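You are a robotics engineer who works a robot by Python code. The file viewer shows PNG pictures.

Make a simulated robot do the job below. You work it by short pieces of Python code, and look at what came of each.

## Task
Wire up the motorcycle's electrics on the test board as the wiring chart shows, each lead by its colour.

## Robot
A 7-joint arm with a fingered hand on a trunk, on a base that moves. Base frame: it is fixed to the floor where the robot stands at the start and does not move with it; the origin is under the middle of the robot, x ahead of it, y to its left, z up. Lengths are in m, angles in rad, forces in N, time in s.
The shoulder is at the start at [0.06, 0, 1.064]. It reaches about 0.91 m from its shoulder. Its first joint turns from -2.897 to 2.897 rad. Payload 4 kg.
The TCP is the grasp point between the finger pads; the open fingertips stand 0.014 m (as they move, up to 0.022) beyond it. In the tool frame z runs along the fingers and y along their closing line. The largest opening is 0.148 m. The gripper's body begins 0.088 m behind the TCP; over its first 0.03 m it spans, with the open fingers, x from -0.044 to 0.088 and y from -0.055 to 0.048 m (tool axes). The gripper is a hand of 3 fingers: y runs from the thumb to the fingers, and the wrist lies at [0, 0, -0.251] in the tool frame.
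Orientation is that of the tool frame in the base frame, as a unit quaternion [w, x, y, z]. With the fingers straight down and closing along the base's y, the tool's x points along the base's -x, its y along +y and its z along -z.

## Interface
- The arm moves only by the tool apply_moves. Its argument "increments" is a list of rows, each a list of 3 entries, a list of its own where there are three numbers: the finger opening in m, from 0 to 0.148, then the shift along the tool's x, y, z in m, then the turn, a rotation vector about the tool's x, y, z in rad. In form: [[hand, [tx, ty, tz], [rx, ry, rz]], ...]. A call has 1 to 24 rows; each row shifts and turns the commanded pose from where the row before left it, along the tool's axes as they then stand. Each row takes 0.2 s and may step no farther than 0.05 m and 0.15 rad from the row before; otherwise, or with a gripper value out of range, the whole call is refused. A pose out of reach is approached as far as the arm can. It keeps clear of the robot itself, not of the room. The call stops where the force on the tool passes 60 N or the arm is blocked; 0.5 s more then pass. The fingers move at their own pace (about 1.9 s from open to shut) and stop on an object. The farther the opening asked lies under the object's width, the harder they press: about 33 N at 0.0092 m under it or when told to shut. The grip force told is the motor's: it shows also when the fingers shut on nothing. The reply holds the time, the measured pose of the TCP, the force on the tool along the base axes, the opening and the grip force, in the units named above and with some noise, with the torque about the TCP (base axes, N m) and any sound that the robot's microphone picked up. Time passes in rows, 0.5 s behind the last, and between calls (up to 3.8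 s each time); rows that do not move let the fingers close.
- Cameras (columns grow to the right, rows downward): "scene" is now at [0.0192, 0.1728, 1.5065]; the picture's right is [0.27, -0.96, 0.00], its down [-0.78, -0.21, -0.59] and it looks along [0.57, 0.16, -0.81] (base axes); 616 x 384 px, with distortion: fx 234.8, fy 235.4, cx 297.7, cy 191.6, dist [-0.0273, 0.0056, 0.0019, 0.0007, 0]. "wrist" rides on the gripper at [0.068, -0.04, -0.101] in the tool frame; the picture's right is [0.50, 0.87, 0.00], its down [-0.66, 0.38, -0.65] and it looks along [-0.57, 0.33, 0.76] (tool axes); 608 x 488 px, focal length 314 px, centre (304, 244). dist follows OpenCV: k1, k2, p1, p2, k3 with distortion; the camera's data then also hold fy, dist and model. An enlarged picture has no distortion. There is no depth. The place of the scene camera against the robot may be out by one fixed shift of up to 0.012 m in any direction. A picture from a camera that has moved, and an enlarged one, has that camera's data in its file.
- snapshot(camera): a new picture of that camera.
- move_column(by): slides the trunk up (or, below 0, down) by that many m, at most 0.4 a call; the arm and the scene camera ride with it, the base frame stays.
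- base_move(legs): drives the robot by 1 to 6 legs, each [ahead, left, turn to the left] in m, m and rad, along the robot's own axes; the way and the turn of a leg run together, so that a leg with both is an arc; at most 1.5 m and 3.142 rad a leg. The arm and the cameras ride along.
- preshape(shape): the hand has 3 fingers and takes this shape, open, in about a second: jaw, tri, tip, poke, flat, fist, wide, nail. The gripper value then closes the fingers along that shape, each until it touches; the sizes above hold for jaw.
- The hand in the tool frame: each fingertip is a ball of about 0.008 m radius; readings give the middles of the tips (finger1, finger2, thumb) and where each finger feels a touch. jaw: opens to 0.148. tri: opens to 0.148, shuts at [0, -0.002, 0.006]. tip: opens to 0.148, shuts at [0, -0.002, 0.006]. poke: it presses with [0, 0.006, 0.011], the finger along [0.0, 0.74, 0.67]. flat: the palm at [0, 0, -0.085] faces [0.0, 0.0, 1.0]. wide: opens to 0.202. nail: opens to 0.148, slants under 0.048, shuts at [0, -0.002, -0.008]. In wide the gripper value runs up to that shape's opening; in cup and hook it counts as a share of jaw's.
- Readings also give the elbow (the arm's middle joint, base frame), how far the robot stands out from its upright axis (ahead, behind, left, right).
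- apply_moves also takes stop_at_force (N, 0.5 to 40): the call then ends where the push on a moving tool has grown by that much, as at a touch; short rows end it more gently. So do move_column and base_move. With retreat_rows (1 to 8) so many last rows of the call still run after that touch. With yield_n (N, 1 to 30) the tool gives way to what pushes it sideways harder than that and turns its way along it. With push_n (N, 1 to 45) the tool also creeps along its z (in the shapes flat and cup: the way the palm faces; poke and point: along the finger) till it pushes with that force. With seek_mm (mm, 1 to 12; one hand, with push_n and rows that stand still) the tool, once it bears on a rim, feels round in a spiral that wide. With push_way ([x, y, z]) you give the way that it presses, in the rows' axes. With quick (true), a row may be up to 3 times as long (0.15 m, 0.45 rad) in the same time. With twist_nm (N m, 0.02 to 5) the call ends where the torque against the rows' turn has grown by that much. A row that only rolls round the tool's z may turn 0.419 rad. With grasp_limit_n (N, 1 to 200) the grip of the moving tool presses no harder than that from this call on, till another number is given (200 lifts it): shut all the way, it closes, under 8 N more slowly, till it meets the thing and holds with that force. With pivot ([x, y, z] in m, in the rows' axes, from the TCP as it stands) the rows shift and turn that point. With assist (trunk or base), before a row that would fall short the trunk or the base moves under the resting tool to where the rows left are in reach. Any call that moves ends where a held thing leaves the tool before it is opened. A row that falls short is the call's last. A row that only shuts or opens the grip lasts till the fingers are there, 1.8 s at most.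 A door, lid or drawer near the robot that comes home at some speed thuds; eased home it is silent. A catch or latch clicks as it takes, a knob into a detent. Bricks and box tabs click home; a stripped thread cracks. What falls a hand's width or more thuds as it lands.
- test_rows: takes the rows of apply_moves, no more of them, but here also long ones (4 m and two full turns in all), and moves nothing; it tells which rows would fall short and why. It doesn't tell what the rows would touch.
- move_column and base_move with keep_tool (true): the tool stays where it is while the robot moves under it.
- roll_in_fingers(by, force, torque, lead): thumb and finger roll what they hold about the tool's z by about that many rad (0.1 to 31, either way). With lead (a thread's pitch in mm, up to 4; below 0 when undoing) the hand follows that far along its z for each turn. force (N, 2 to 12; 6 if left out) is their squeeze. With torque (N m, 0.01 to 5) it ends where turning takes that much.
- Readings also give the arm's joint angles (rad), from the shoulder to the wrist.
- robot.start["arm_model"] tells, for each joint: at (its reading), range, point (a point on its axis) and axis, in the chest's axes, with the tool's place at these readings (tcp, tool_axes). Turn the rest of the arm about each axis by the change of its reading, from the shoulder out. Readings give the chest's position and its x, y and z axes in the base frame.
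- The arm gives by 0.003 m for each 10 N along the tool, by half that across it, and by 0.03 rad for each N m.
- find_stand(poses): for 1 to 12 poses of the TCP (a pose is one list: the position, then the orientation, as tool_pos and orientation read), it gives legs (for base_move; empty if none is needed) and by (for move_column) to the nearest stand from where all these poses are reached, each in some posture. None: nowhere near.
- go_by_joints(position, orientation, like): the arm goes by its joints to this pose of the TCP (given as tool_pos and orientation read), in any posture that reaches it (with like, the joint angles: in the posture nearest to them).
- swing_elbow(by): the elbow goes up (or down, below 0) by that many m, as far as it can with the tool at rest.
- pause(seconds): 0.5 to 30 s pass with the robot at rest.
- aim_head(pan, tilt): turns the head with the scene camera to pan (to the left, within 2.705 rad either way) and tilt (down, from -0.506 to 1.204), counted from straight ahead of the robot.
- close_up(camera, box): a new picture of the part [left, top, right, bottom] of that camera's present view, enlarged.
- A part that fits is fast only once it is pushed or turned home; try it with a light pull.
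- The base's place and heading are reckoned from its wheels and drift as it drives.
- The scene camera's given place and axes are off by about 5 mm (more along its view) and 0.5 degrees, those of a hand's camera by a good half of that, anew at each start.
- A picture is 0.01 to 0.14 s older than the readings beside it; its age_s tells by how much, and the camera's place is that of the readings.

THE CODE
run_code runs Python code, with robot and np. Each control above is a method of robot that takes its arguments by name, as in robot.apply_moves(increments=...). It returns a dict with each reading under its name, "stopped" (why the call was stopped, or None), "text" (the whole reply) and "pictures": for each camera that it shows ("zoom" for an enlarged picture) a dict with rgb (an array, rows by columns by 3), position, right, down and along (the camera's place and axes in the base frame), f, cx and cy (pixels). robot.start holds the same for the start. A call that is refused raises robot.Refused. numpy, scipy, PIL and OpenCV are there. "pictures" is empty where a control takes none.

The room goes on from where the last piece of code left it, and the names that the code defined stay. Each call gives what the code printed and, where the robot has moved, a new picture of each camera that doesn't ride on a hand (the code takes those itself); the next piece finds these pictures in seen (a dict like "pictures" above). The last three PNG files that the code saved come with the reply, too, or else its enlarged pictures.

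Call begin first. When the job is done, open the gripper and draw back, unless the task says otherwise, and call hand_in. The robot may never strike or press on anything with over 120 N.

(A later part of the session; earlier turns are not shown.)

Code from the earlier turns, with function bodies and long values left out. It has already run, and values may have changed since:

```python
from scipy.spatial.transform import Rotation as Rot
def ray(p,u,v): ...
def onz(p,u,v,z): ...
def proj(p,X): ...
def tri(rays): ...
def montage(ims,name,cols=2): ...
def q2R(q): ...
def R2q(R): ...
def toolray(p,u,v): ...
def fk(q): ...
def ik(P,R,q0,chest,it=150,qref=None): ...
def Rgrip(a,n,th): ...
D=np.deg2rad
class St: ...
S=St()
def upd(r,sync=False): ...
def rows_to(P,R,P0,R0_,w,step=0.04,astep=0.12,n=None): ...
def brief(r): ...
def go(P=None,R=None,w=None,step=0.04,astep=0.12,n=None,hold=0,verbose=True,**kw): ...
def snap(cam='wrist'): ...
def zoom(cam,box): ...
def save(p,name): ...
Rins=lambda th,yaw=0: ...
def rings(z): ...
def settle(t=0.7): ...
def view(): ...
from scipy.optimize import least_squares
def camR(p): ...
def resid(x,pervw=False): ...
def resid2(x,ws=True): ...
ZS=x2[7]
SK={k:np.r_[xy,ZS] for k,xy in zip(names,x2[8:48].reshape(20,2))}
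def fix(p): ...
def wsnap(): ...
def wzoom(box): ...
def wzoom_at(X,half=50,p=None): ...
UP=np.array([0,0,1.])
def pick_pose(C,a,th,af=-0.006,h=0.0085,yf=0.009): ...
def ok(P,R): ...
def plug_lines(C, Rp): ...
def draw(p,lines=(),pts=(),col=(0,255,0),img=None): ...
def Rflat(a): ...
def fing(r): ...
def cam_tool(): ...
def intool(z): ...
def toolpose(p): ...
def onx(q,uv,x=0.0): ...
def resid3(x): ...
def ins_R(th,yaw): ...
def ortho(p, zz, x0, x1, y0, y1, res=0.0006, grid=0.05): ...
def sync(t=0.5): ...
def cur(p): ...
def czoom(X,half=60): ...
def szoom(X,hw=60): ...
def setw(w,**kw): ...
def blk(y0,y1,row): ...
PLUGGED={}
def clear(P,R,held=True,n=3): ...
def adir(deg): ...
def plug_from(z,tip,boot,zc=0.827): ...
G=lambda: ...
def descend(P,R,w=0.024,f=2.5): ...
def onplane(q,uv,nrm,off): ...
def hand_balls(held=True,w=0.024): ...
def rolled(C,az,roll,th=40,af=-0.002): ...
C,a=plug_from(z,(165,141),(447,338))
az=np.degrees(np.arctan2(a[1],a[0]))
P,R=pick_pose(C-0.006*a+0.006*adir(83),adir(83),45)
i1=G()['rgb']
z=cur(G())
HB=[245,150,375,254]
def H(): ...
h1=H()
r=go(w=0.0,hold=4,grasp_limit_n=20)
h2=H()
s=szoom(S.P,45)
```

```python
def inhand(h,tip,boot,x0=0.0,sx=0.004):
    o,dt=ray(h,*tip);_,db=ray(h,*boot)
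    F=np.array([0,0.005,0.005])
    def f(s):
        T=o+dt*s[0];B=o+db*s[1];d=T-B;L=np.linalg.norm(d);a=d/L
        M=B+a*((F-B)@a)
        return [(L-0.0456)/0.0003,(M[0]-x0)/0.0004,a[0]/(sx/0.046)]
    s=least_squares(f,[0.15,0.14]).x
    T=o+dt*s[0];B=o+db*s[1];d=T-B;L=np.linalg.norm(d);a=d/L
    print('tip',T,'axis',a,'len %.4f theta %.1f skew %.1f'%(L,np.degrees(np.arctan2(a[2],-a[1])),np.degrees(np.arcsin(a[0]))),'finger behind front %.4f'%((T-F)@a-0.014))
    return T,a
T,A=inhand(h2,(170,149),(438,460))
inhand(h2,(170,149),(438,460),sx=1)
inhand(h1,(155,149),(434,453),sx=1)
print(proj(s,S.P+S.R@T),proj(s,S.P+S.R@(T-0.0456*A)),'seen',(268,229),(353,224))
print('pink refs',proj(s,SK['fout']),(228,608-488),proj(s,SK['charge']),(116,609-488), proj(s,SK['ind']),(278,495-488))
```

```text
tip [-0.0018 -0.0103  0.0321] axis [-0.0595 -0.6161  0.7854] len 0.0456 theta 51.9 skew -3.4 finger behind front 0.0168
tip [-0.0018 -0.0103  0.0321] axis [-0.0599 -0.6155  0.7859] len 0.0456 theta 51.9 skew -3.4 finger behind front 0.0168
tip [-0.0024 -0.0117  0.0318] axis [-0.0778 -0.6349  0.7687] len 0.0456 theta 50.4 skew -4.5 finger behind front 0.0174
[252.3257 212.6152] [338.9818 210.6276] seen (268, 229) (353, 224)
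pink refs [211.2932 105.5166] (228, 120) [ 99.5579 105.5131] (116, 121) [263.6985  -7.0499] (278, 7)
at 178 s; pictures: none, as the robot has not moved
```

```python
def ins_pose(sock,naz,h):
    # plug axis A (tool) -> down ; lean direction (toward wrist) -> azimuth naz ; tip h above the socket
    nt=np.array([0,0,-1.]);nt=nt-A*(nt@A);nt/=np.linalg.norm(nt)
    nw=adir(naz);aw=-UP
    R=np.c_[aw,nw,np.cross(aw,nw)]@np.c_[A,nt,np.cross(A,nt)].T
    return np.array(sock)+[0,0,h]-R@T,R
def tipw(): return S.P+S.R@T
Rd=Rgrip(adir(105),UP,D(45))
go([0.72,0.27,0.93],S.R,step=0.02,verbose=False)
go([0.645,0.335,0.955],Rd,step=0.02,astep=0.06,hold=2)
P,R=ins_pose(SK['flout'],160,0.05)
print('clear',clear(*ins_pose(SK['flout'],160,-0.014)))
go([0.72,0.27,0.96],Rd,step=0.025,verbose=False)
if ok(P,R):
    go(P,R,step=0.02,astep=0.07); sync()
    go(*ins_pose(SK['flout'],160,0.012),step=0.015,hold=2); p=sync(); print(fing(S.r),S.r['joint angles'])
    h=H(); s=szoom([0.79,0.17,0.85],70)
    montage([p['rgb'],h['rgb'],s['rgb']],'m.png')
```

```text
P[0.6451, 0.3359, 0.9549] F[-0.2, 0.09, -0.15] M[0.0, 0.01, 0.03] w0.0047 ff19.9  err [ 0.1  0.9 -0.1] [-0.    -0.003  0.002]
clear [('fl', 'th0', 6.6), ('fuse', 'th0', 20.4), ('board', 'th0', 27.5)]
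P[0.8322, 0.2826, 0.9344] F[0.5, -0.1, -1.0] M[0.01, 0.01, 0.01] w0.0049 ff20.3  err [-0.4  0.4 -1.1] [-0.001 -0.005  0.006]
P[0.8331, 0.2818, 0.8991] F[0.39, 0.54, 0.03] M[0.04, -0.01, 0.0] w0.0049 ff20.6  err [ 0.5 -0.4  1.6] [-0.001 -0.003  0.003]
w0.0049 ff20.1 tips[[0.0114, 0.0051, 0.005], [-0.0115, 0.005, 0.0051], [0.0006, -0.0036, 0.0048]] touch[[0.0058, 0.0045, 0.0044], [-0.0056, 0.0047, 0.0053], [-0.0001, 0.0028, 0.0066]] [-0.915, 0.764, -0.703, 1.784, -0.068, 0.237, 0.995]
at 191 s; pictures: scene, m.png
```

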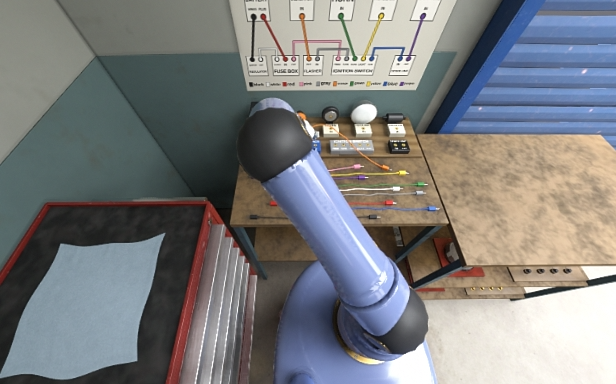

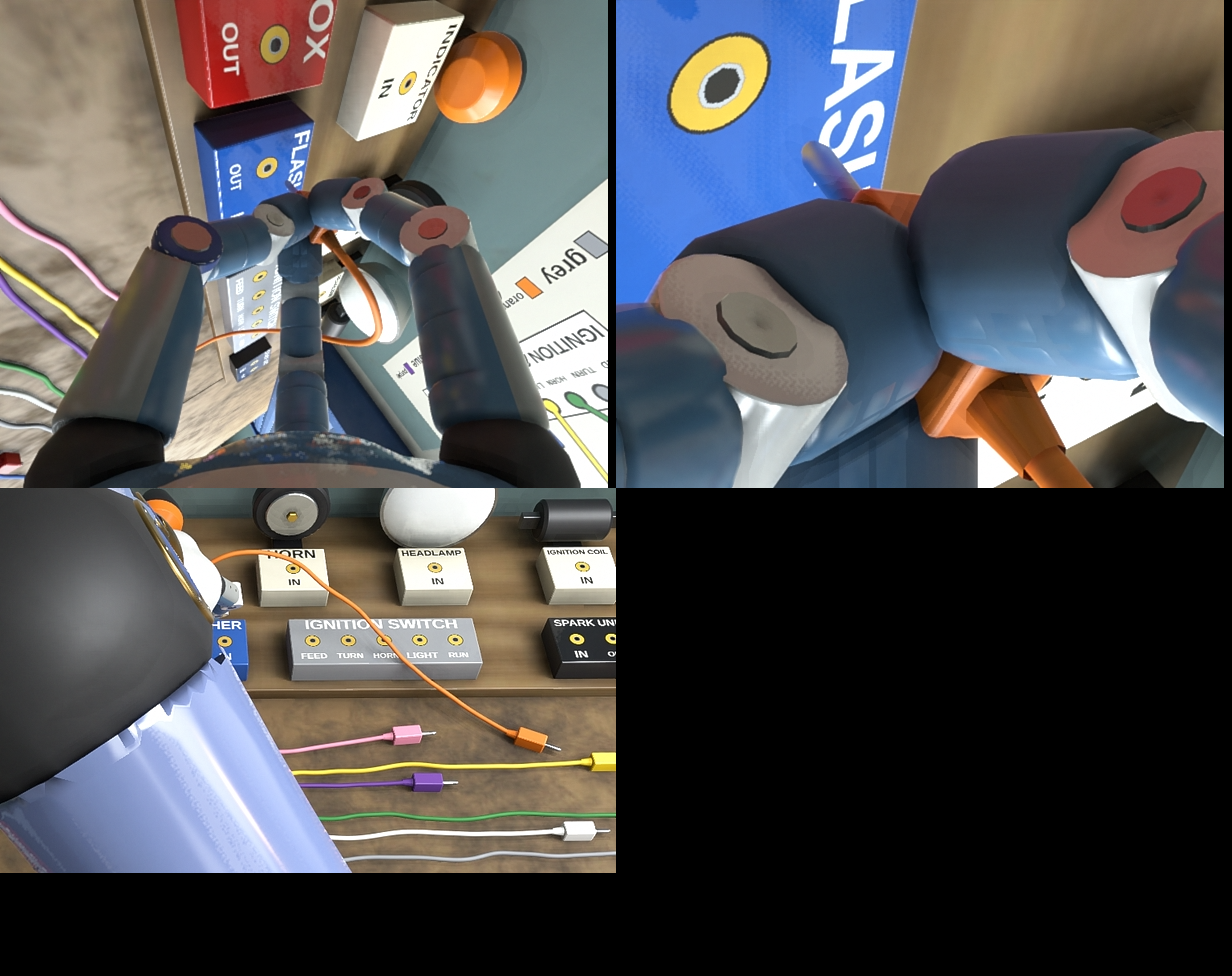

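```python
T,A=inhand(h,(189,145),(430,463))
print(rings(h))
def sock_seen(h,uv): return onz(cur(h),*uv,ZS)
Xs=sock_seen(h,(104,85)); print(Xs,SK['flout'],tipw())
def ring_near(z,X,tol=0.006):
    best=None
    for u,v,d in rings(z):
        Y=onz(z,u,v,ZS); e=np.linalg.norm(Y-X)
        if e<tol and (best is None or e<best[0]): best=(e,Y,d/z['f']*((Y-z['position'])@z['along']))
    return best
zz=cur(zoom('wrist',[190,10,390,170])); print(ring_near(zz,SK['fout']),SK['fout'])
NAZ=160
go(*ins_pose(Xs,NAZ,0.004),step=0.004,hold=2); sync()
h=H(); hc=cur(h)
im=draw(hc,[(tipw(),tipw()-0.0456*S.R@A),(tipw(),tipw()*[1,1,0]+[0,0,ZS])],[Xs]); print(tipw(),S.R@A); save(im,'m.png')
```

```text
tip [-0.0012 -0.0085  0.0335] axis [-0.0378 -0.5605  0.8273] len 0.0456 theta 55.9 skew -2.2 finger behind front 0.0172
[(np.float64(102.5678861166386), np.float64(83.09781111281188), 112.35437774658203)]
[0.8445 0.2753 0.8539] [0.8433 0.2774 0.8539] [0.8465 0.2771 0.8676]
(np.float64(0.0011714557142588245), array([0.8439, 0.3332, 0.8539]), np.float64(0.01362497198314422)) [0.843  0.334  0.8539]
P[0.8335, 0.2804, 0.8908] F[0.24, -0.19, -0.1] M[0.01, 0.01, 0.0] w0.0049 ff19.9  err [-0.1  0.5  0.4] [ 0.002  0.001 -0.003]
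[0.8441 0.2753 0.8579] [-0.0013  0.0022 -1.    ]
at 193 s; pictures: scene, m.png
```

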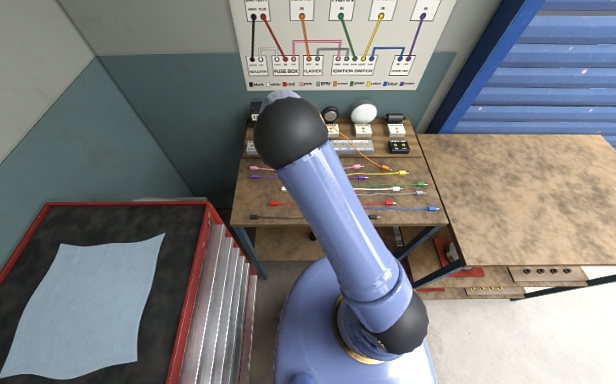

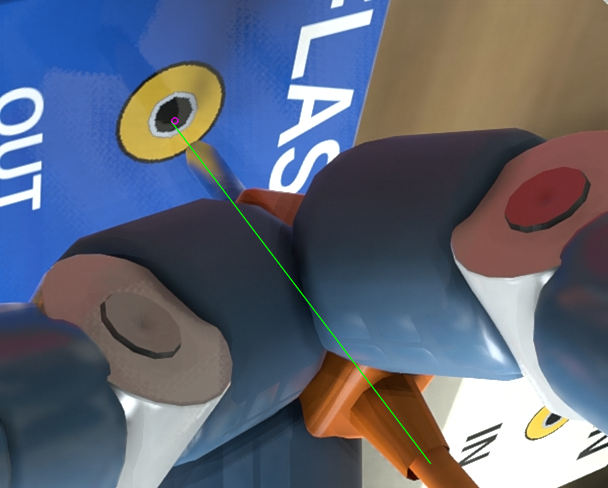

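```python
b=ring_near(hc,Xs); print(b); Xs=b[1] if b else Xs
P,R=ins_pose(Xs,NAZ,0.003); go(P,R,hold=1,verbose=False)
r=go(P+[0,0,-0.018],R,step=0.001,stop_at_force=3); print(r['text'])
sync(); print('tip',tipw()-Xs,brief(S.r))
save(H(),'m.png')
```

```text
(np.float64(0.001462250449770811), array([0.8438, 0.2766, 0.8539]), np.float64(0.011983090881588814))
P[0.8333, 0.2824, 0.8875] F[-0.7, 0.1, -0.1] M[0.03, 0.02, -0.01] w0.0049 ff20.0 stopped in row 5: the force on the tool changed by as much as was asked; the commanded pose now lies on the row's line, as far along as the tool got err [ 0.4  1.2 16.1] [-0.005  0.002 -0.005]
time: 195.1
tool_pos: [0.8333, 0.2824, 0.8875]
orientation: [0.237, 0.802, 0.52, 0.174]
force: [-0.7, 0.1, -0.1]
moment: [0.03, 0.02, -0.01]
gripper_width: 0.0049
finger_force: 20.0
shape: tip
fingertips: [[0.0114, 0.0051, 0.005], [-0.0115, 0.005, 0.0051], [0.0006, -0.0036, 0.0048]]
touch: [[0.0062, 0.0053, 0.0034], [-0.006, 0.0053, 0.0046], [0.0002, 0.0018, 0.0076]]
joint angles: [-0.815, 0.759, -0.602, 1.728, -0.063, 0.314, 0.923]
elbow: [0.4404, 0.3211, 1.2865]
joints allow a turn about the tool's z of: [2.967, -4.712]
trunk travel left (down, up): [-0.5, 0.09]
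robot x, y, heading: [0.1935, 0.1504, 0.008]
stands out: [0.671, 0.317, 0.329, 0.261]
chest position: [0.1938, 0.1496, 1.0643]
chest axes: [[1.0, 0.007, -0.0001], [-0.007, 1.0, -0.0002], [0.0001, 0.0002, 1.0]]
head pan, tilt: [-0.002, 1.002]
stopped in row 5: the force on the tool changed by as much as was asked; the commanded pose now lies on the row's line, as far along as the tool got
tip [0.0005 0.0007 0.0005] P[0.8334, 0.2824, 0.8875] F[-0.27, 0.2, 0.2] M[0.03, 0.04, -0.03] w0.0049 ff19.8
at 196 s; pictures: scene, m.png
```

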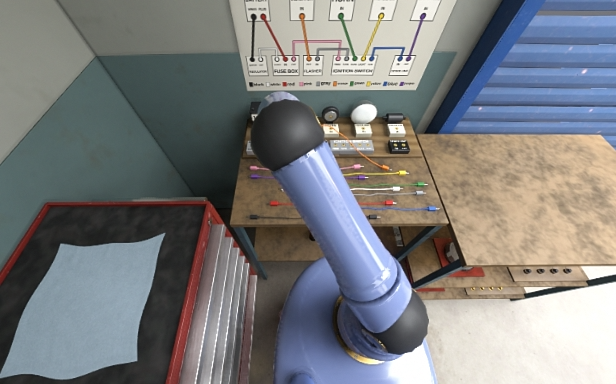

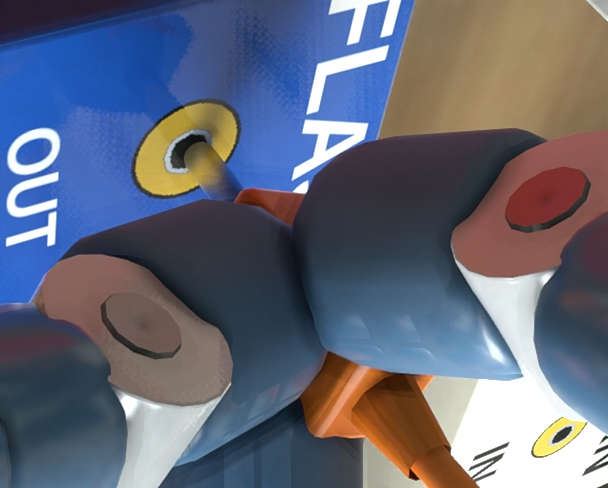

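```python
hc=cur(H()); d=onz(hc,186,150,ZS)-onz(hc,191,146,ZS); print(d)
go(S.P+d+[0,0,0.0005],hold=2,verbose=False); z0=S.P[2]
r=go(S.P+[0,0,-0.008],step=0.001,stop_at_force=5)
sync(); print('tip',tipw()-Xs,brief(S.r),fing(S.r))
save(H(),'m.png')
```

```text
[-0.0006 -0.0004  0.    ]
P[0.8323, 0.2821, 0.8793] F[-0.5, 1.1, 3.2] M[0.02, 0.02, -0.01] w0.0049 ff19.4  err [-0.7  0.4 -0.1] [ 0.     0.001 -0.001]
tip [-0.0006  0.0005 -0.0068] P[0.8322, 0.282, 0.8793] F[-0.41, 0.92, 2.68] M[0.03, -0.02, -0.01] w0.0049 ff20.1  w0.0049 ff20.1 tips[[0.0114, 0.0051, 0.005], [-0.0115, 0.005, 0.0051], [0.0006, -0.0036, 0.0048]] touch[[0.0066, 0.0043, 0.0041], [-0.0062, 0.0042, 0.0045], [-0.0003, 0.002, 0.0073]]
at 199 s; pictures: scene, m.png
```

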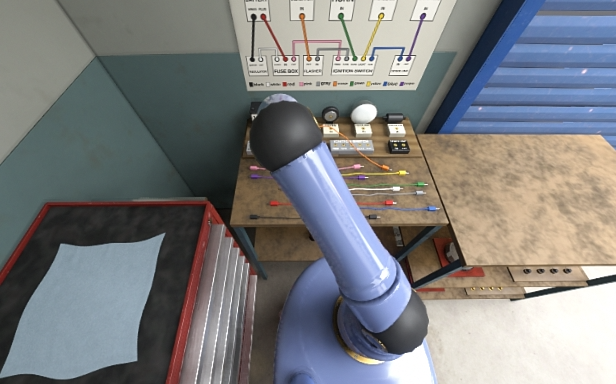

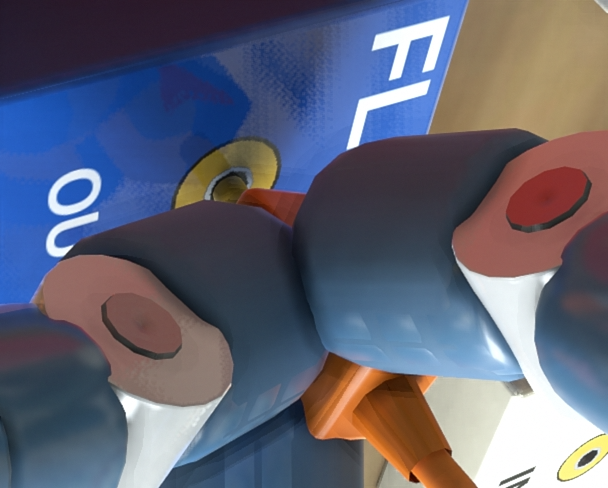

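```python
def sound(r): return [l for l in r['text'].split('\n') if any(k in l for k in('sound','heard','click','thud'))]
for i in range(7):
    r=go(S.P+[0,0,-0.0015],hold=3,verbose=False)
    F=r.get('mean force',r['force']); print(((S.mP+S.R@T-Xs)*1000).round(1),F,sound(r),r['finger_force'])
    if F[2]>12: break
print(fing(r)); save(H(),'m.png')
```

```text
[-1.3 -0.8 -7. ] [-0.76, 1.1, 4.8] [] 20.4
[-0.8  0.4 -8. ] [-0.93, 0.57, 6.6] [] 19.9
[-1.2  1.1 -8.4] [-1.07, 0.7, 7.52] [] 20.2
[-0.1 -1.  -9.4] [-1.97, 1.13, 9.24] [] 20.2
[ -1.2  -0.6 -12.2] [-1.5, 1.37, 7.96] [] 19.7
[ -1.5  -0.2 -13.3] [-0.86, 1.78, 7.64] ['heard: snap'] 20.1
[ -0.4   0.2 -13.3] [-0.32, 1.93, 8.99] [] 19.8
w0.0062 ff19.8 tips[[0.0112, 0.0046, 0.0045], [-0.0093, 0.0047, 0.0039], [0.0, -0.0028, 0.0032]] touch[[0.006, 0.0055, 0.0037], [-0.0055, 0.0056, 0.0055], [0.0004, 0.0023, 0.0059]]
at 205 s; pictures: scene, m.png
```

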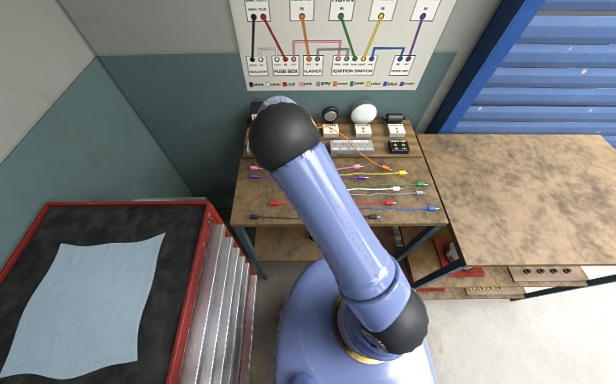

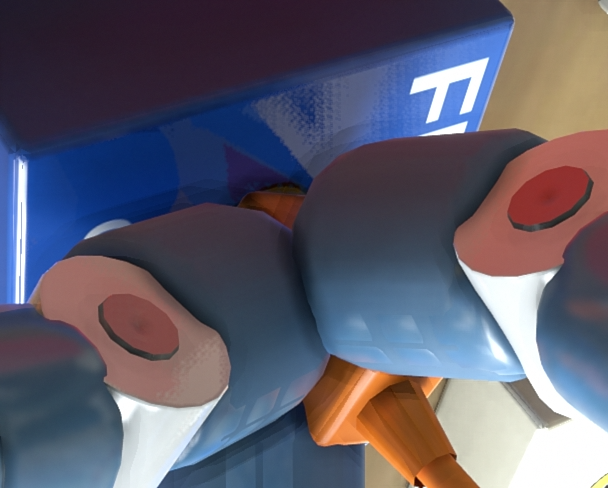

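```python
def Fz(r): return r.get('mean force',r['force'])
r=go(S.P+[0,0,-0.0015],hold=3,verbose=False); print(((S.mP+S.R@T-Xs)*1000).round(1),Fz(r),sound(r))
for i in range(10):
    r=go(S.P+[0,0,0.001 if Fz(r)[2]<4 else 0.002],hold=3,verbose=False); print(((S.mP+S.R@T-Xs)*1000).round(1),Fz(r),sound(r))
    if Fz(r)[2]<-1.5: break
r=go(S.P+[0,0,-0.001],hold=2,verbose=False); print(Fz(r))
r=setw(0.022); print(brief(r),fing(r),sound(r)); i1=H()['rgb']
r=go(S.P+[0,0,0.03],step=0.004,stop_at_force=3); print(sound(r)); p=sync()
montage([i1,p['rgb']],'m.png')
```

```text
[ -0.2   0.3 -13.6] [-1.73, 1.65, 12.09] []
[ -0.3   0.3 -13.4] [-0.26, 2.06, 8.8] []
[ -0.3   0.2 -13. ] [0.3, 1.65, 4.53] []
[  0.2  -0.4 -13.4] [0.25, 2.22, -0.4] []
[  0.3  -0.5 -13.2] [0.62, 2.68, -1.51] []
[-0.38, 1.54, -1.51]
P[0.8328, 0.2801, 0.8753] F[-0.18, 0.32, 0.42] M[-0.02, 0.03, 0.05] w0.0220 ff0.1  w0.0220 ff0.1 tips[[0.0179, 0.0105, 0.0055], [-0.0167, 0.0098, 0.0059], [0.0006, -0.0168, 0.0035]] touch[None, None, [-0.0041, -0.017, 0.0138]] []
P[0.833, 0.2806, 0.9051] F[0.0, 0.3, 0.1] M[0.01, 0.0, 0.0] w0.0219 ff0.1  err [ 0.6 -1.3  1.6] [-0.001  0.001  0.002]
[]
at 215 s; pictures: scene, m.png
```

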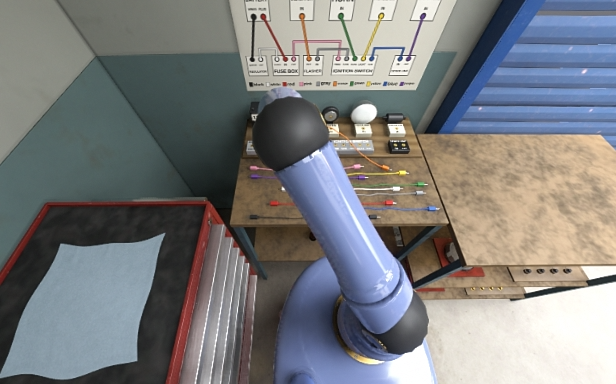

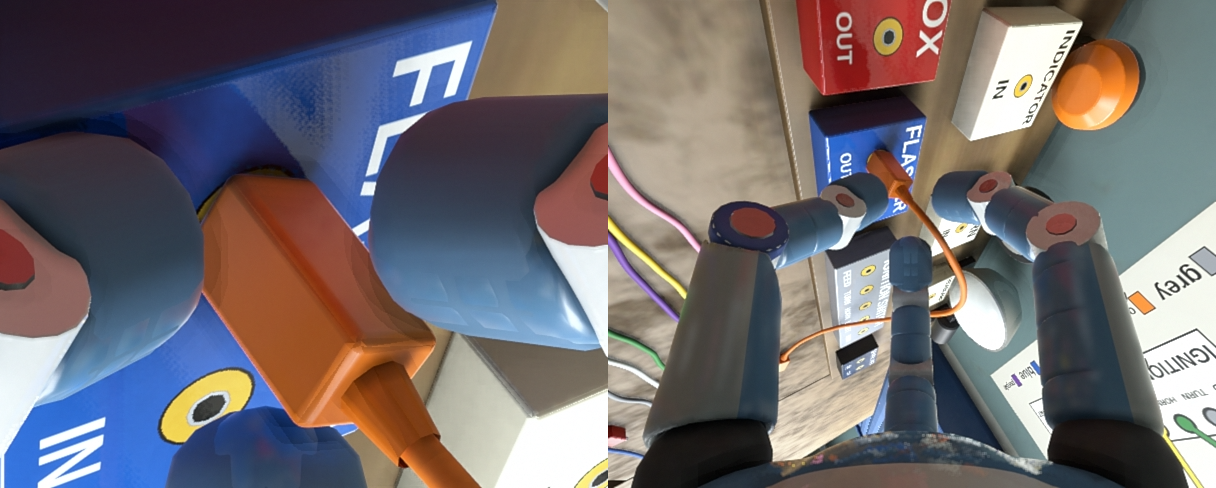

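```python
PLUGGED['flout']='orange'
r=go(S.P+0.06*adir(NAZ)+[0,0,0.04],step=0.005,stop_at_force=3)
go(S.P+[-0.03,0,0.06],verbose=False)
def park():
    go([0.62,-0.05,1.05],Rins(70,60),verbose=False); sync()
go([0.68,0.2,1.04],Rins(70,0),verbose=False)
park()
s=szoom([0.80,0.15,0.86],75); save(s,'s.png')
```

```text
P[0.7766, 0.3014, 0.9436] F[0.3, -0.5, 0.3] M[-0.01, -0.03, 0.02] w0.0219 ff0.1  err [-0.   0.3 -1. ] [ 0.     0.001 -0.   ]
at 223 s; pictures: scene, s.png
```

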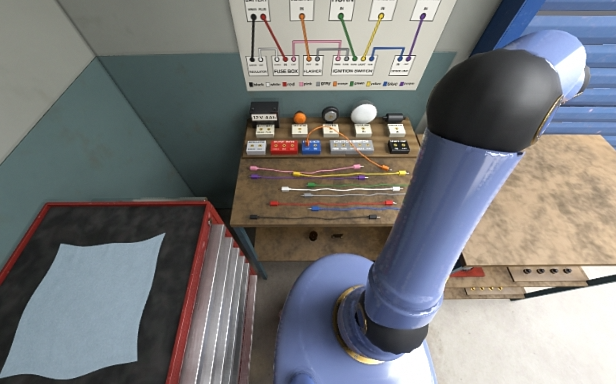

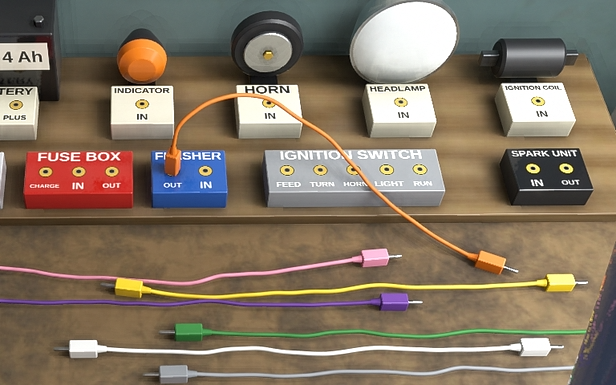

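```python
so=[]
for X in ([0.89,0.42,0.854],[0.89,0.22,0.854],[0.89,0.0,0.854]):
    zz=szoom(X,45)
    for u,v,d in rings(zz):
        Y=onz(zz,u,v,ZS); k=min(SK,key=lambda k:np.linalg.norm(SK[k]-Y-[0.008,0.008,0]))
        so.append((zz,u,v,k))
def sfix(p,x=None):
    x=SCX if x is None else x
    q=dict(p);R=Rot.from_rotvec(x[3:]).as_matrix()@camR(p);q['position']=p['position']+x[:3];q['right'],q['down'],q['along']=R.T;return q
def rs_(x): return np.r_[np.concatenate([(proj(sfix(zz,x),SK[k])-[u,v])/1.0 for zz,u,v,k in so]),x[:3]/0.01,x[3:]/0.01]
sol=least_squares(rs_,np.zeros(6),x_scale=1e-3);SCX=sol.x;print(len(so),SCX,rs_(SCX)[:-6].std())
_sz=szoom
def szoom(X,hw=60):
    s=sfix(snap('scene'));u,v=proj(s,X);hh=hw*384/616
    u=np.clip(u,hw,616-hw);v=np.clip(v,hh,384-hh)
    return sfix(zoom('scene',[u-hw,v-hh,u+hw,v+hh]))
s=sfix(s)
C,a=plug_from(s,(518,272),(469,255)); az=np.degrees(np.arctan2(a[1],a[0]))
for d in (0,5,10,15): print(d,clear(*pick_pose(C,adir(az+d),45),0.022))
print('yellow',onz(s,490,281,0.8226),onz(s,561,283,0.828))
```

```text
25 [ 0.0039  0.0067  0.0071  0.0062 -0.0001 -0.0034] 0.1474998810373399
plug [ 0.7552 -0.0103  0.827 ] az -116.0 len 0.0449
0 [('ign', 'f22', -5.1), ('board', 'f21', -0.8), ('sp', 'f20', 36.9)]
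5 [('ign', 'f22', -5.7), ('board', 'f21', -0.1), ('sp', 'f20', 40.1)]
10 [('ign', 'f21', -3.8), ('board', 'f21', 1.0), ('sp', 'f20', 43.4)]
15 [('ign', 'f21', -0.4), ('board', 'f21', 2.4), ('sp', 'f20', 46.6)]
yellow [ 0.7373 -0.008   0.8226] [ 0.7308 -0.0683  0.828 ]
at 223 s; pictures: 423_zoom.png, 425_zoom.png, 427_zoom.png
```

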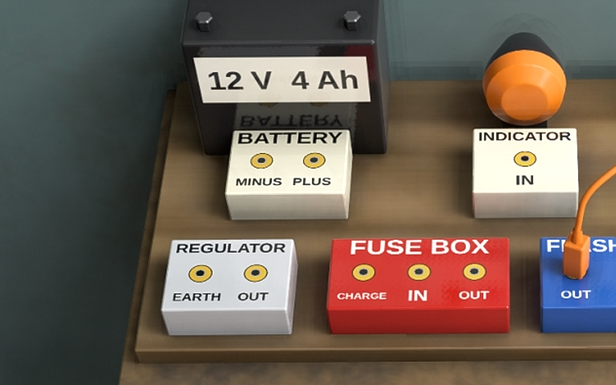

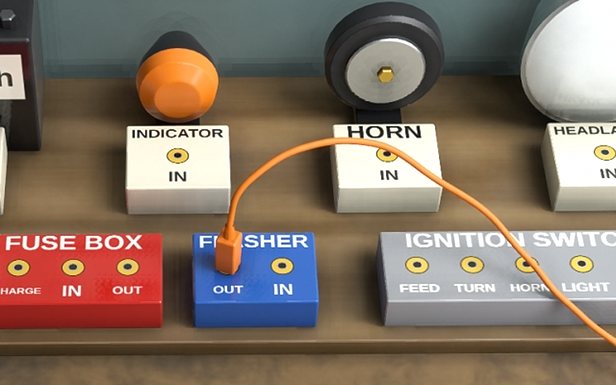

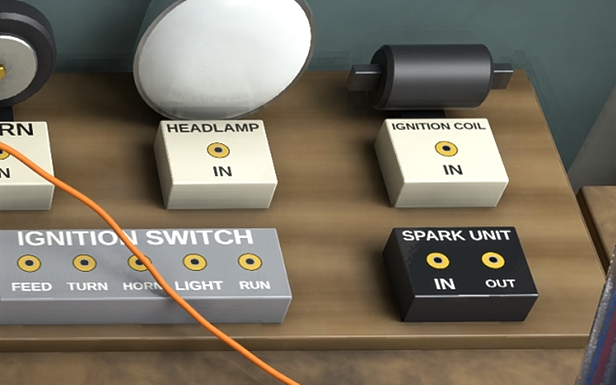

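```python
def hover(C,az,th=45,h=0.045,w=0.05,via=True):
    P,R=pick_pose(C,adir(az),th)
    if via:
        go([S.P[0],S.P[1],max(S.P[2],1.02)],verbose=False)
        if not ok(np.r_[P[:2],1.02],R): return
        go(np.r_[P[:2],1.02],R,w=w,verbose=False)
    print('clear',clear(P+[0,0,h],R,w))
    r=go(P+[0,0,h],R,w=w,step=0.02,hold=2,stop_at_force=4,verbose=False); p=sync(); print(S.r['joint angles'])
    z=czoom(C,70); montage([p['rgb'],z['rgb']],'m.png'); return p,z
print(clear(*pick_pose(C,adir(-99),45),0.021))
p,z=hover(C,-99)
```

```text
[('ign', 'f21', 1.1), ('board', 'f21', 3.2), ('sp', 'f20', 47.9)]
clear [('ign', 'f21', 23.4), ('board', 'f20', 33.7), ('sp', 'f20', 44.4)]
[-0.639, 1.136, -1.025, 1.504, 0.136, 0.939, -1.529]
at 232 s; pictures: scene, m.png
```

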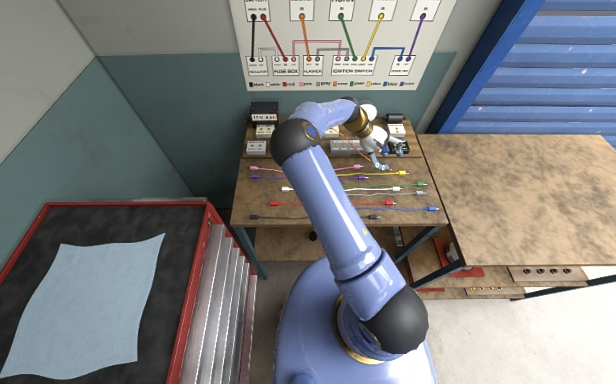

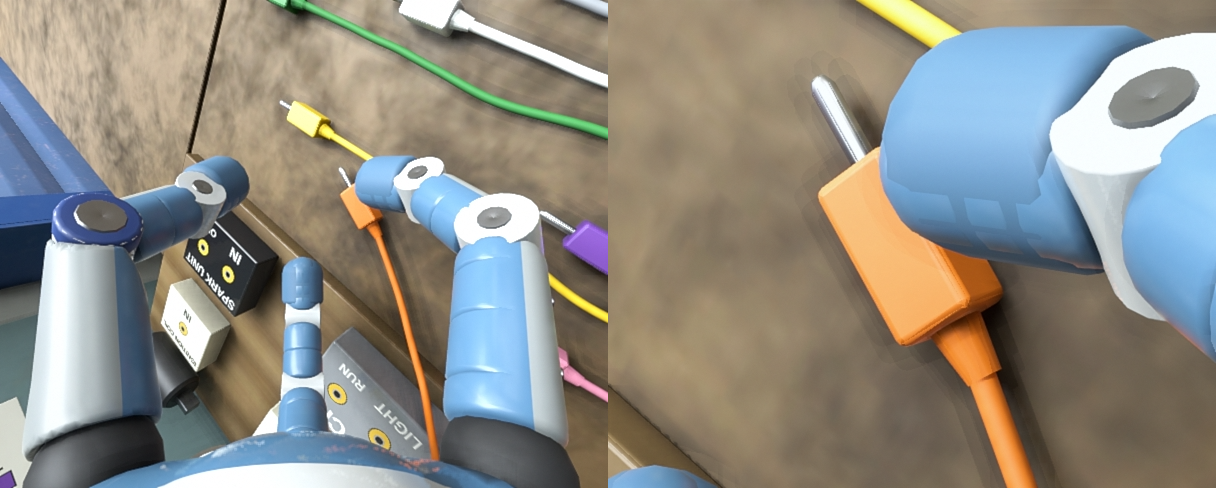

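```python
C,a=plug_from(z,(209,77),(378,379)); print('yellow',onz(p,360,153,0.8226),onz(p,560,290,0.8226),S.r['elbow'])
def pinch_pose(C,a,az,th=45,af=-0.006): return pick_pose(C+af*a,adir(az),th,af=0)
P,R=pinch_pose(C,a,-99); print(clear(P,R,0.021))
descend(P,R,0.021); save(G(),'m.png')
```

```text
plug [ 0.7552 -0.0101  0.827 ] az -114.6 len 0.0459
yellow [ 0.7324 -0.0291  0.8226] [0.7333 0.0845 0.8226] [0.5218, 0.3131, 1.1919]
[('ign', 'f21', -0.4), ('board', 'f21', 2.4), ('sp', 'f20', 46.6)]
P[0.7575, -0.006, 0.8382] F[0.3, -0.2, 2.7] M[-0.01, -0.01, 0.0] w0.0202 ff0.1 stopped in row 8: the force on the tool changed by as much as was asked; the commanded pose now lies on the row's line, as far along as the tool got err [0.1 0.8 2.1] [0.001 0.001 0.003]
down [ 0.7581 -0.0058  0.839 ] vs [ 0.7574 -0.0068  0.8401] P[0.7577, -0.006, 0.8385] F[0.38, -0.57, 3.32] M[-0.04, -0.03, 0.0] w0.0207 ff0.1  w0.0207 ff0.1 tips[[0.0164, 0.0093, 0.0063], [-0.0166, 0.0078, 0.0066], [0.0005, -0.0181, 0.0056]] touch[[0.0125, 0.0122, 0.0154], [-0.0127, 0.0123, 0.0146], None]
at 237 s; pictures: scene, m.png
```

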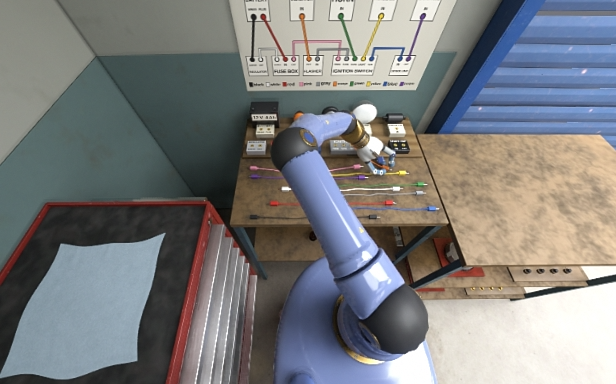

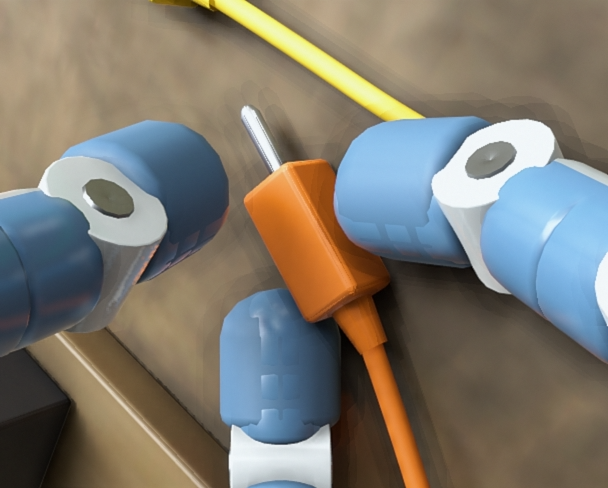

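```python
go(S.P+[0,0,0.0005],verbose=False)
r=setw(0.0,grasp_limit_n=8); r=go(hold=2,verbose=False); print(fing(r)); i1=H()['rgb']
r=setw(0.018); r=setw(0.0,grasp_limit_n=8); r=go(hold=2,verbose=False); print(fing(r)); i2=H()['rgb']
r=go(S.P+[-0.005,0.01,0.04],step=0.008,hold=1); 
r=go(w=0.0,hold=4,grasp_limit_n=20); print(fing(r))
h=H(); p=sync()
montage([i1,i2,h['rgb'],p['rgb']],'m.png')
```

```text
w0.0058 ff8.1 tips[[0.0124, 0.0045, 0.0054], [-0.0109, 0.0047, 0.0054], [0.0004, -0.0057, 0.0043]] touch[[0.0069, 0.0042, 0.0056], [-0.0058, 0.0054, 0.0052], [0.0007, 0.0003, 0.0077]]
w0.0069 ff8.0 tips[[0.0118, 0.0048, 0.0058], [-0.013, 0.0058, 0.0048], [-0.0004, -0.0056, 0.0041]] touch[[0.0055, 0.005, 0.0059], [-0.0061, 0.0059, 0.0039], [0.0001, -0.0003, 0.0073]]
P[0.7522, 0.0022, 0.8782] F[-0.7, -0.3, -0.6] M[0.01, -0.02, -0.03] w0.0072 ff8.1  err [-0.9 -2.  -1.3] [-0.    -0.001  0.001]
P[0.7521, 0.0023, 0.878] F[-0.07, -0.23, 0.08] M[0.01, 0.03, 0.0] w0.0073 ff19.9  err [-1.  -1.9 -1.5] [-0.    -0.001  0.001]
w0.0073 ff19.9 tips[[0.0107, 0.0048, 0.0051], [-0.0114, 0.005, 0.004], [-0.0001, -0.0017, 0.0032]] touch[[0.0055, 0.0054, 0.0051], [-0.006, 0.0058, 0.004], [0.0005, 0.0019, 0.0065]]
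at 247 s; pictures: scene, m.png
```

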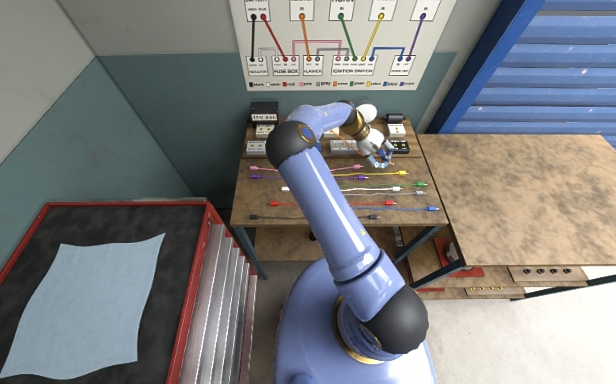

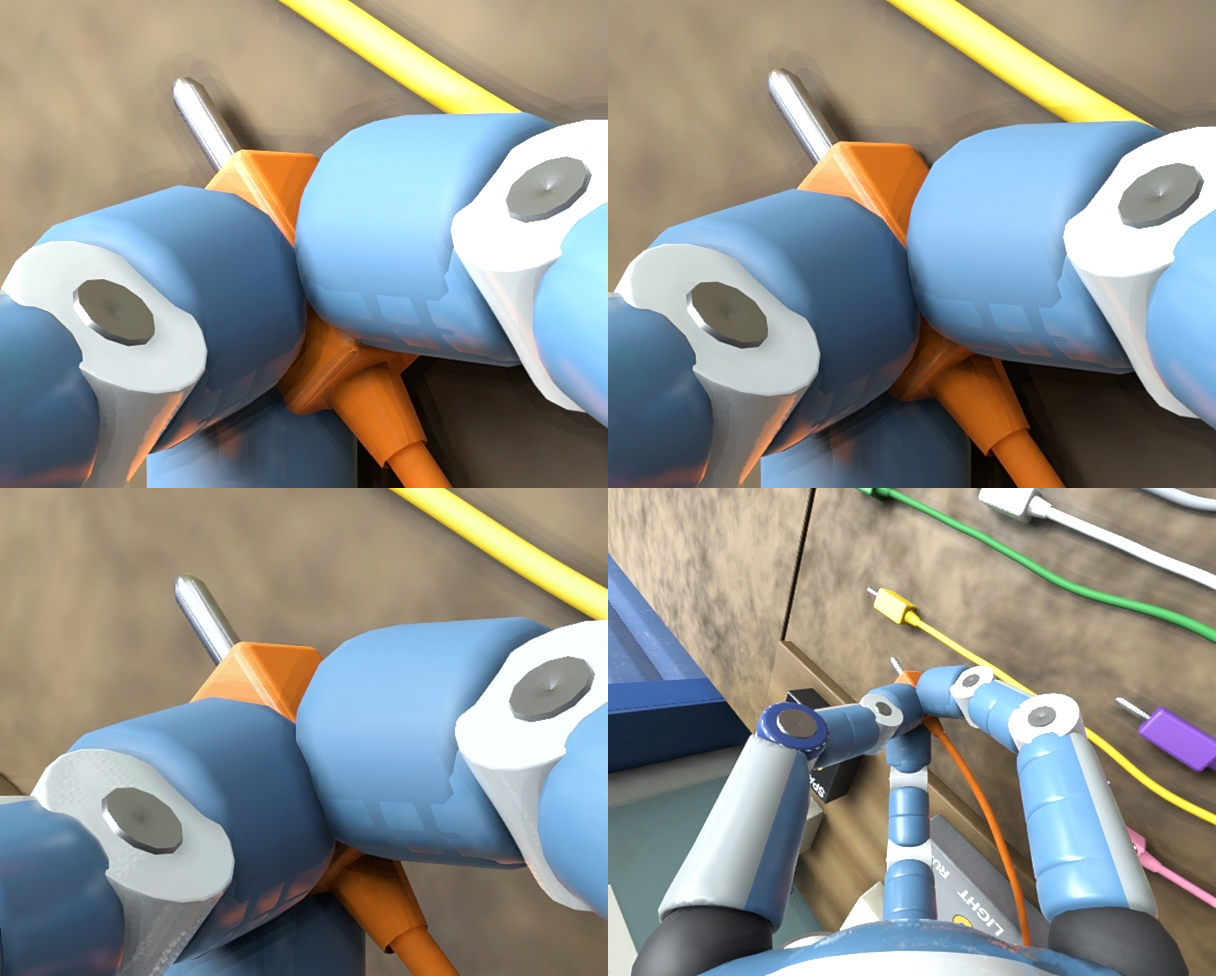

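```python
T,A=inhand(h,(184,89),(403,450),sx=0.008)
NAZ=248
print(clear(*ins_pose(SK['ind'],NAZ,-0.014)))
def path_ok(ps):
    rows=[];P0,R0_=S.P,S.R
    for P,R in ps:
        rows+=rows_to(P,R,P0,R0_,S.w,step=0.12,astep=0.4);P0,R0_=P,R
    t=robot.test_rows(increments=rows[:24])['text']
    if 'every row is in reach' not in t: print(t); return False
    return True
ps=[(S.P+[0.0,0.03,0.05],S.R),ins_pose([0.82,0.09,ZS],250,0.08),ins_pose([0.915,0.2,ZS],NAZ,0.06),ins_pose(SK['ind'],NAZ,0.04)]
if path_ok(ps+[ins_pose(SK['ind'],NAZ,-0.02)]):
    for P,R in ps:
        r=go(P,R,step=0.02,astep=0.07,stop_at_force=4)
        if r['stopped']: break
    p=sync(); h=H(); s=szoom([0.88,0.27,0.9],55); print(S.r['joint angles'])
    montage([p['rgb'],h['rgb'],s['rgb']],'m.png')
```

```text
tip [ 0.0037 -0.0117  0.0348] axis [ 0.108  -0.5968  0.7951] len 0.0456 theta 53.1 skew 6.2 finger behind front 0.0200
[('indb', 'th0', 10.0), ('indx', 'f20', 10.0), ('hornb', 'th1', 21.9)]
P[0.7533, 0.0331, 0.9293] F[-0.3, -0.3, 0.7] M[-0.01, 0.01, -0.01] w0.0076 ff20.4  err [1.4 0.8 1.2] [-0.    -0.001  0.001]
P[0.8175, 0.08, 0.9699] F[-0.5, -0.1, -1.0] M[-0.01, 0.02, -0.01] w0.0065 ff20.1  err [-0.   1.3  1. ] [ 0.    -0.002 -0.004]
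P[0.9121, 0.1903, 0.9487] F[0.2, 0.2, 0.2] M[0.02, -0.02, -0.01] w0.0065 ff19.7  err [-0.   1.5 -0.2] [-0.001 -0.005 -0.004]
P[0.9325, 0.295, 0.9309] F[-0.8, 0.1, -0.2] M[0.03, -0.02, 0.01] w0.0065 ff20.1  err [2.  0.7 2. ] [-0.001 -0.005 -0.004]
[-0.166, 1.04, -0.386, 0.922, 1.051, 1.155, -1.782]
at 267 s; pictures: scene, m.png
```

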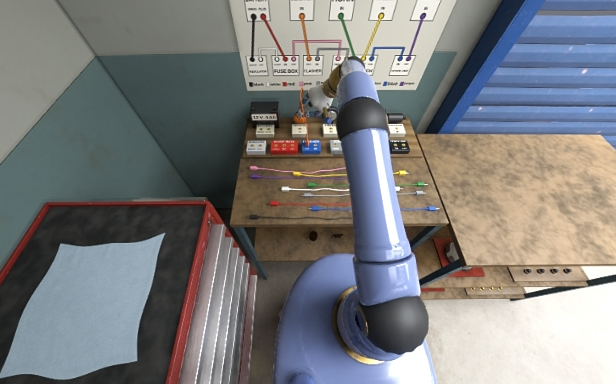

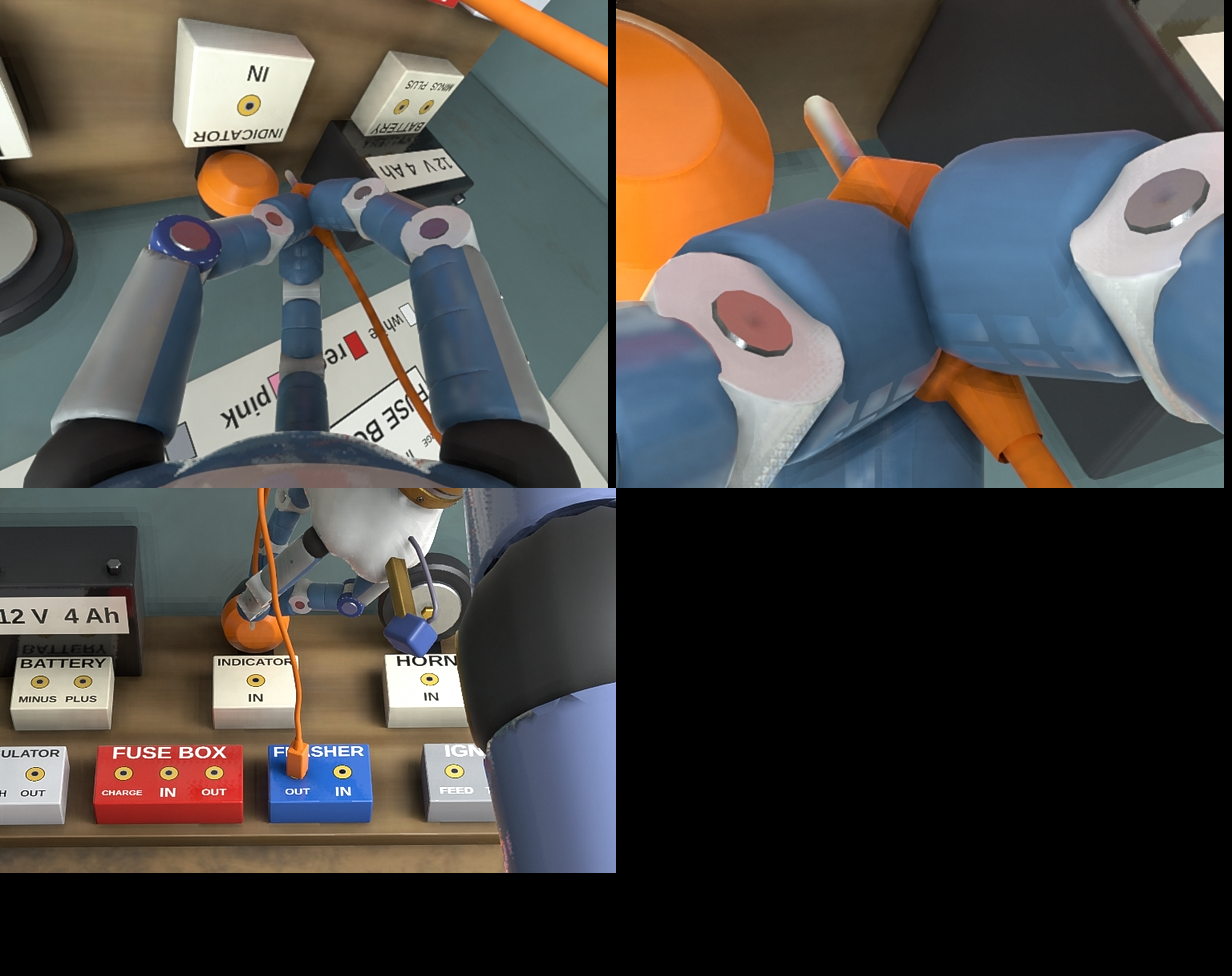

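```python
T,A=inhand(h,(196,97),(406,449),sx=0.008)
def aim(sock,naz,hs=(0.012,0.005)):
    global Xs,h,hc,NAZ,SOCK
    NAZ=naz;SOCK=sock;Xs=SK[sock].copy()
    for hh in hs:
        r=go(*ins_pose(Xs,naz,hh),step=0.006,astep=0.05,hold=1,stop_at_force=3,verbose=False); sync()
        zz=czoom(Xs,65); b=ring_near(zz,Xs,0.005)
        if b: Xs=b[1]
        print('h',hh,'ring',None if not b else ((Xs-SK[sock])*1000).round(1),'tip-ring',((tipw()-Xs)*1000).round(1))
        if r['stopped']: break
    go(*ins_pose(Xs,naz,hs[-1]),hold=2,verbose=False); sync()
    h=H(); hc=cur(h)
    im=draw(hc,[(tipw(),tipw()-0.0456*S.R@A),(tipw(),tipw()*[1,1,0]+[0,0,ZS])],[Xs]); print('tip-ring',((tipw()-Xs)*1000).round(1),S.R@A); save(im,'m.png')
aim('ind',248)
```

```text
tip [ 0.0029 -0.0099  0.036 ] axis [ 0.0849 -0.5614  0.8232] len 0.0456 theta 55.7 skew 4.9 finger behind front 0.0201
h 0.012 ring [1.2 0.9 0. ] tip-ring [-1.1 -1.  12.4]
h 0.005 ring [0.4 0.3 0. ] tip-ring [0.7 1.  4.3]
tip-ring [-0.2 -0.3  5. ] [-0.0024 -0.0077 -1.    ]
at 272 s; pictures: scene, m.png
```

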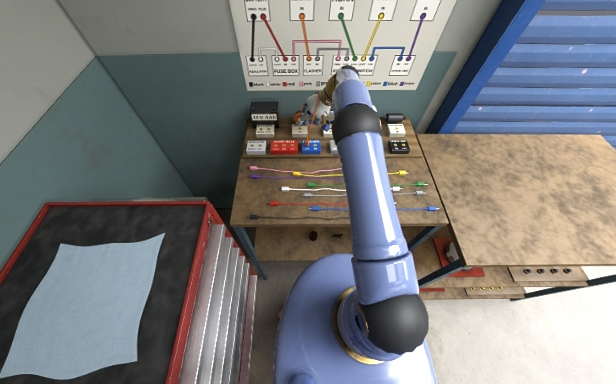

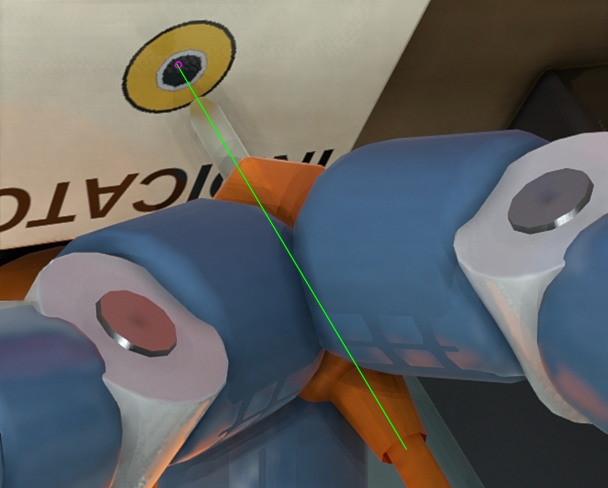

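```python
def depth(): return (Xs[2]-(S.mP+S.R@T)[2])*1000
def enter(hole=None,f=4):
    global Xs
    if hole is not None: Xs=onz(hc,*hole,ZS)
    P,R=ins_pose(Xs,NAZ,0.003); go(P,R,hold=1,verbose=False)
    r=go(P+[0,0,-0.009],R,step=0.001,stop_at_force=f,verbose=False); sync()
    print('enter depth %.1f'%depth(),Fz(S.r),sound(r)); return depth()
def press(fmax=14):
    snapd=False
    for i in range(16):
        r=go(S.P+[0,0,-0.0015],hold=3,verbose=False); F=Fz(r); sn=sound(r); snapd|=bool(sn)
        print('  %.1f'%depth(),F,sn or '')
        if (snapd and F[2]>11) or F[2]>fmax or np.hypot(F[0],F[1])>7: break
    return snapd
def unload(pull=-1.5):
    for i in range(10):
        f=Fz(S.r)[2]
        r=go(S.P+[0,0,0.001 if f<4 else 0.002],hold=3,verbose=False)
        if Fz(r)[2]<pull: break
    print('pull: depth %.1f'%depth(),Fz(r),sound(r))
def release(w=0.02,up=0.025):
    r=setw(w); print('open',Fz(r),r.get('touch'),sound(r)); i1=H()['rgb']
    r=go(S.P+[0,0,up],step=0.004,stop_at_force=3,verbose=False); print(sound(r)); p=sync()
    montage([i1,p['rgb']],'m.png')
d=enter((181,69))
if d>3 and press():
    unload(); release(); PLUGGED['ind']='orange'
else: save(H(),'m.png')
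```

```text
P[0.9294, 0.2926, 0.8846] F[-0.6, -0.1, 1.0] M[0.02, 0.05, 0.02] w0.0066 ff19.8 stopped in row 9: the force on the tool changed by as much as was asked; the commanded pose now lies on the row's line, as far along as the tool got err [-1.8 -2.1  1.3] [ 0.002 -0.003 -0.002]
enter depth 4.6 [-1.99, -0.09, 0.76] []
  5.3 [-2.08, 0.02, 2.71] 
  5.4 [-1.55, -0.28, 2.29] 
  6.9 [-2.34, -0.49, 3.66] 
  6.9 [-2.0, -0.79, 3.71] 
  7.6 [-2.84, -0.25, 6.18] 
  9.0 [-2.79, -0.73, 7.55] 
  9.3 [-2.26, -0.46, 7.98] 
  9.8 [-2.67, -0.69, 9.47] 
  12.5 [-2.89, -1.12, 7.98] 
  14.1 [-2.32, -0.97, 7.87] ['heard: snap']
  14.3 [-3.45, -1.3, 10.0] 
  14.6 [-3.35, -0.52, 12.17] 
pull: depth 12.7 [-3.29, -0.21, -2.27] []
open [-0.91, -0.19, -0.08] [None, None, [0.0052, -0.0182, 0.0154]] []
[]
at 297 s; pictures: scene, m.png
```

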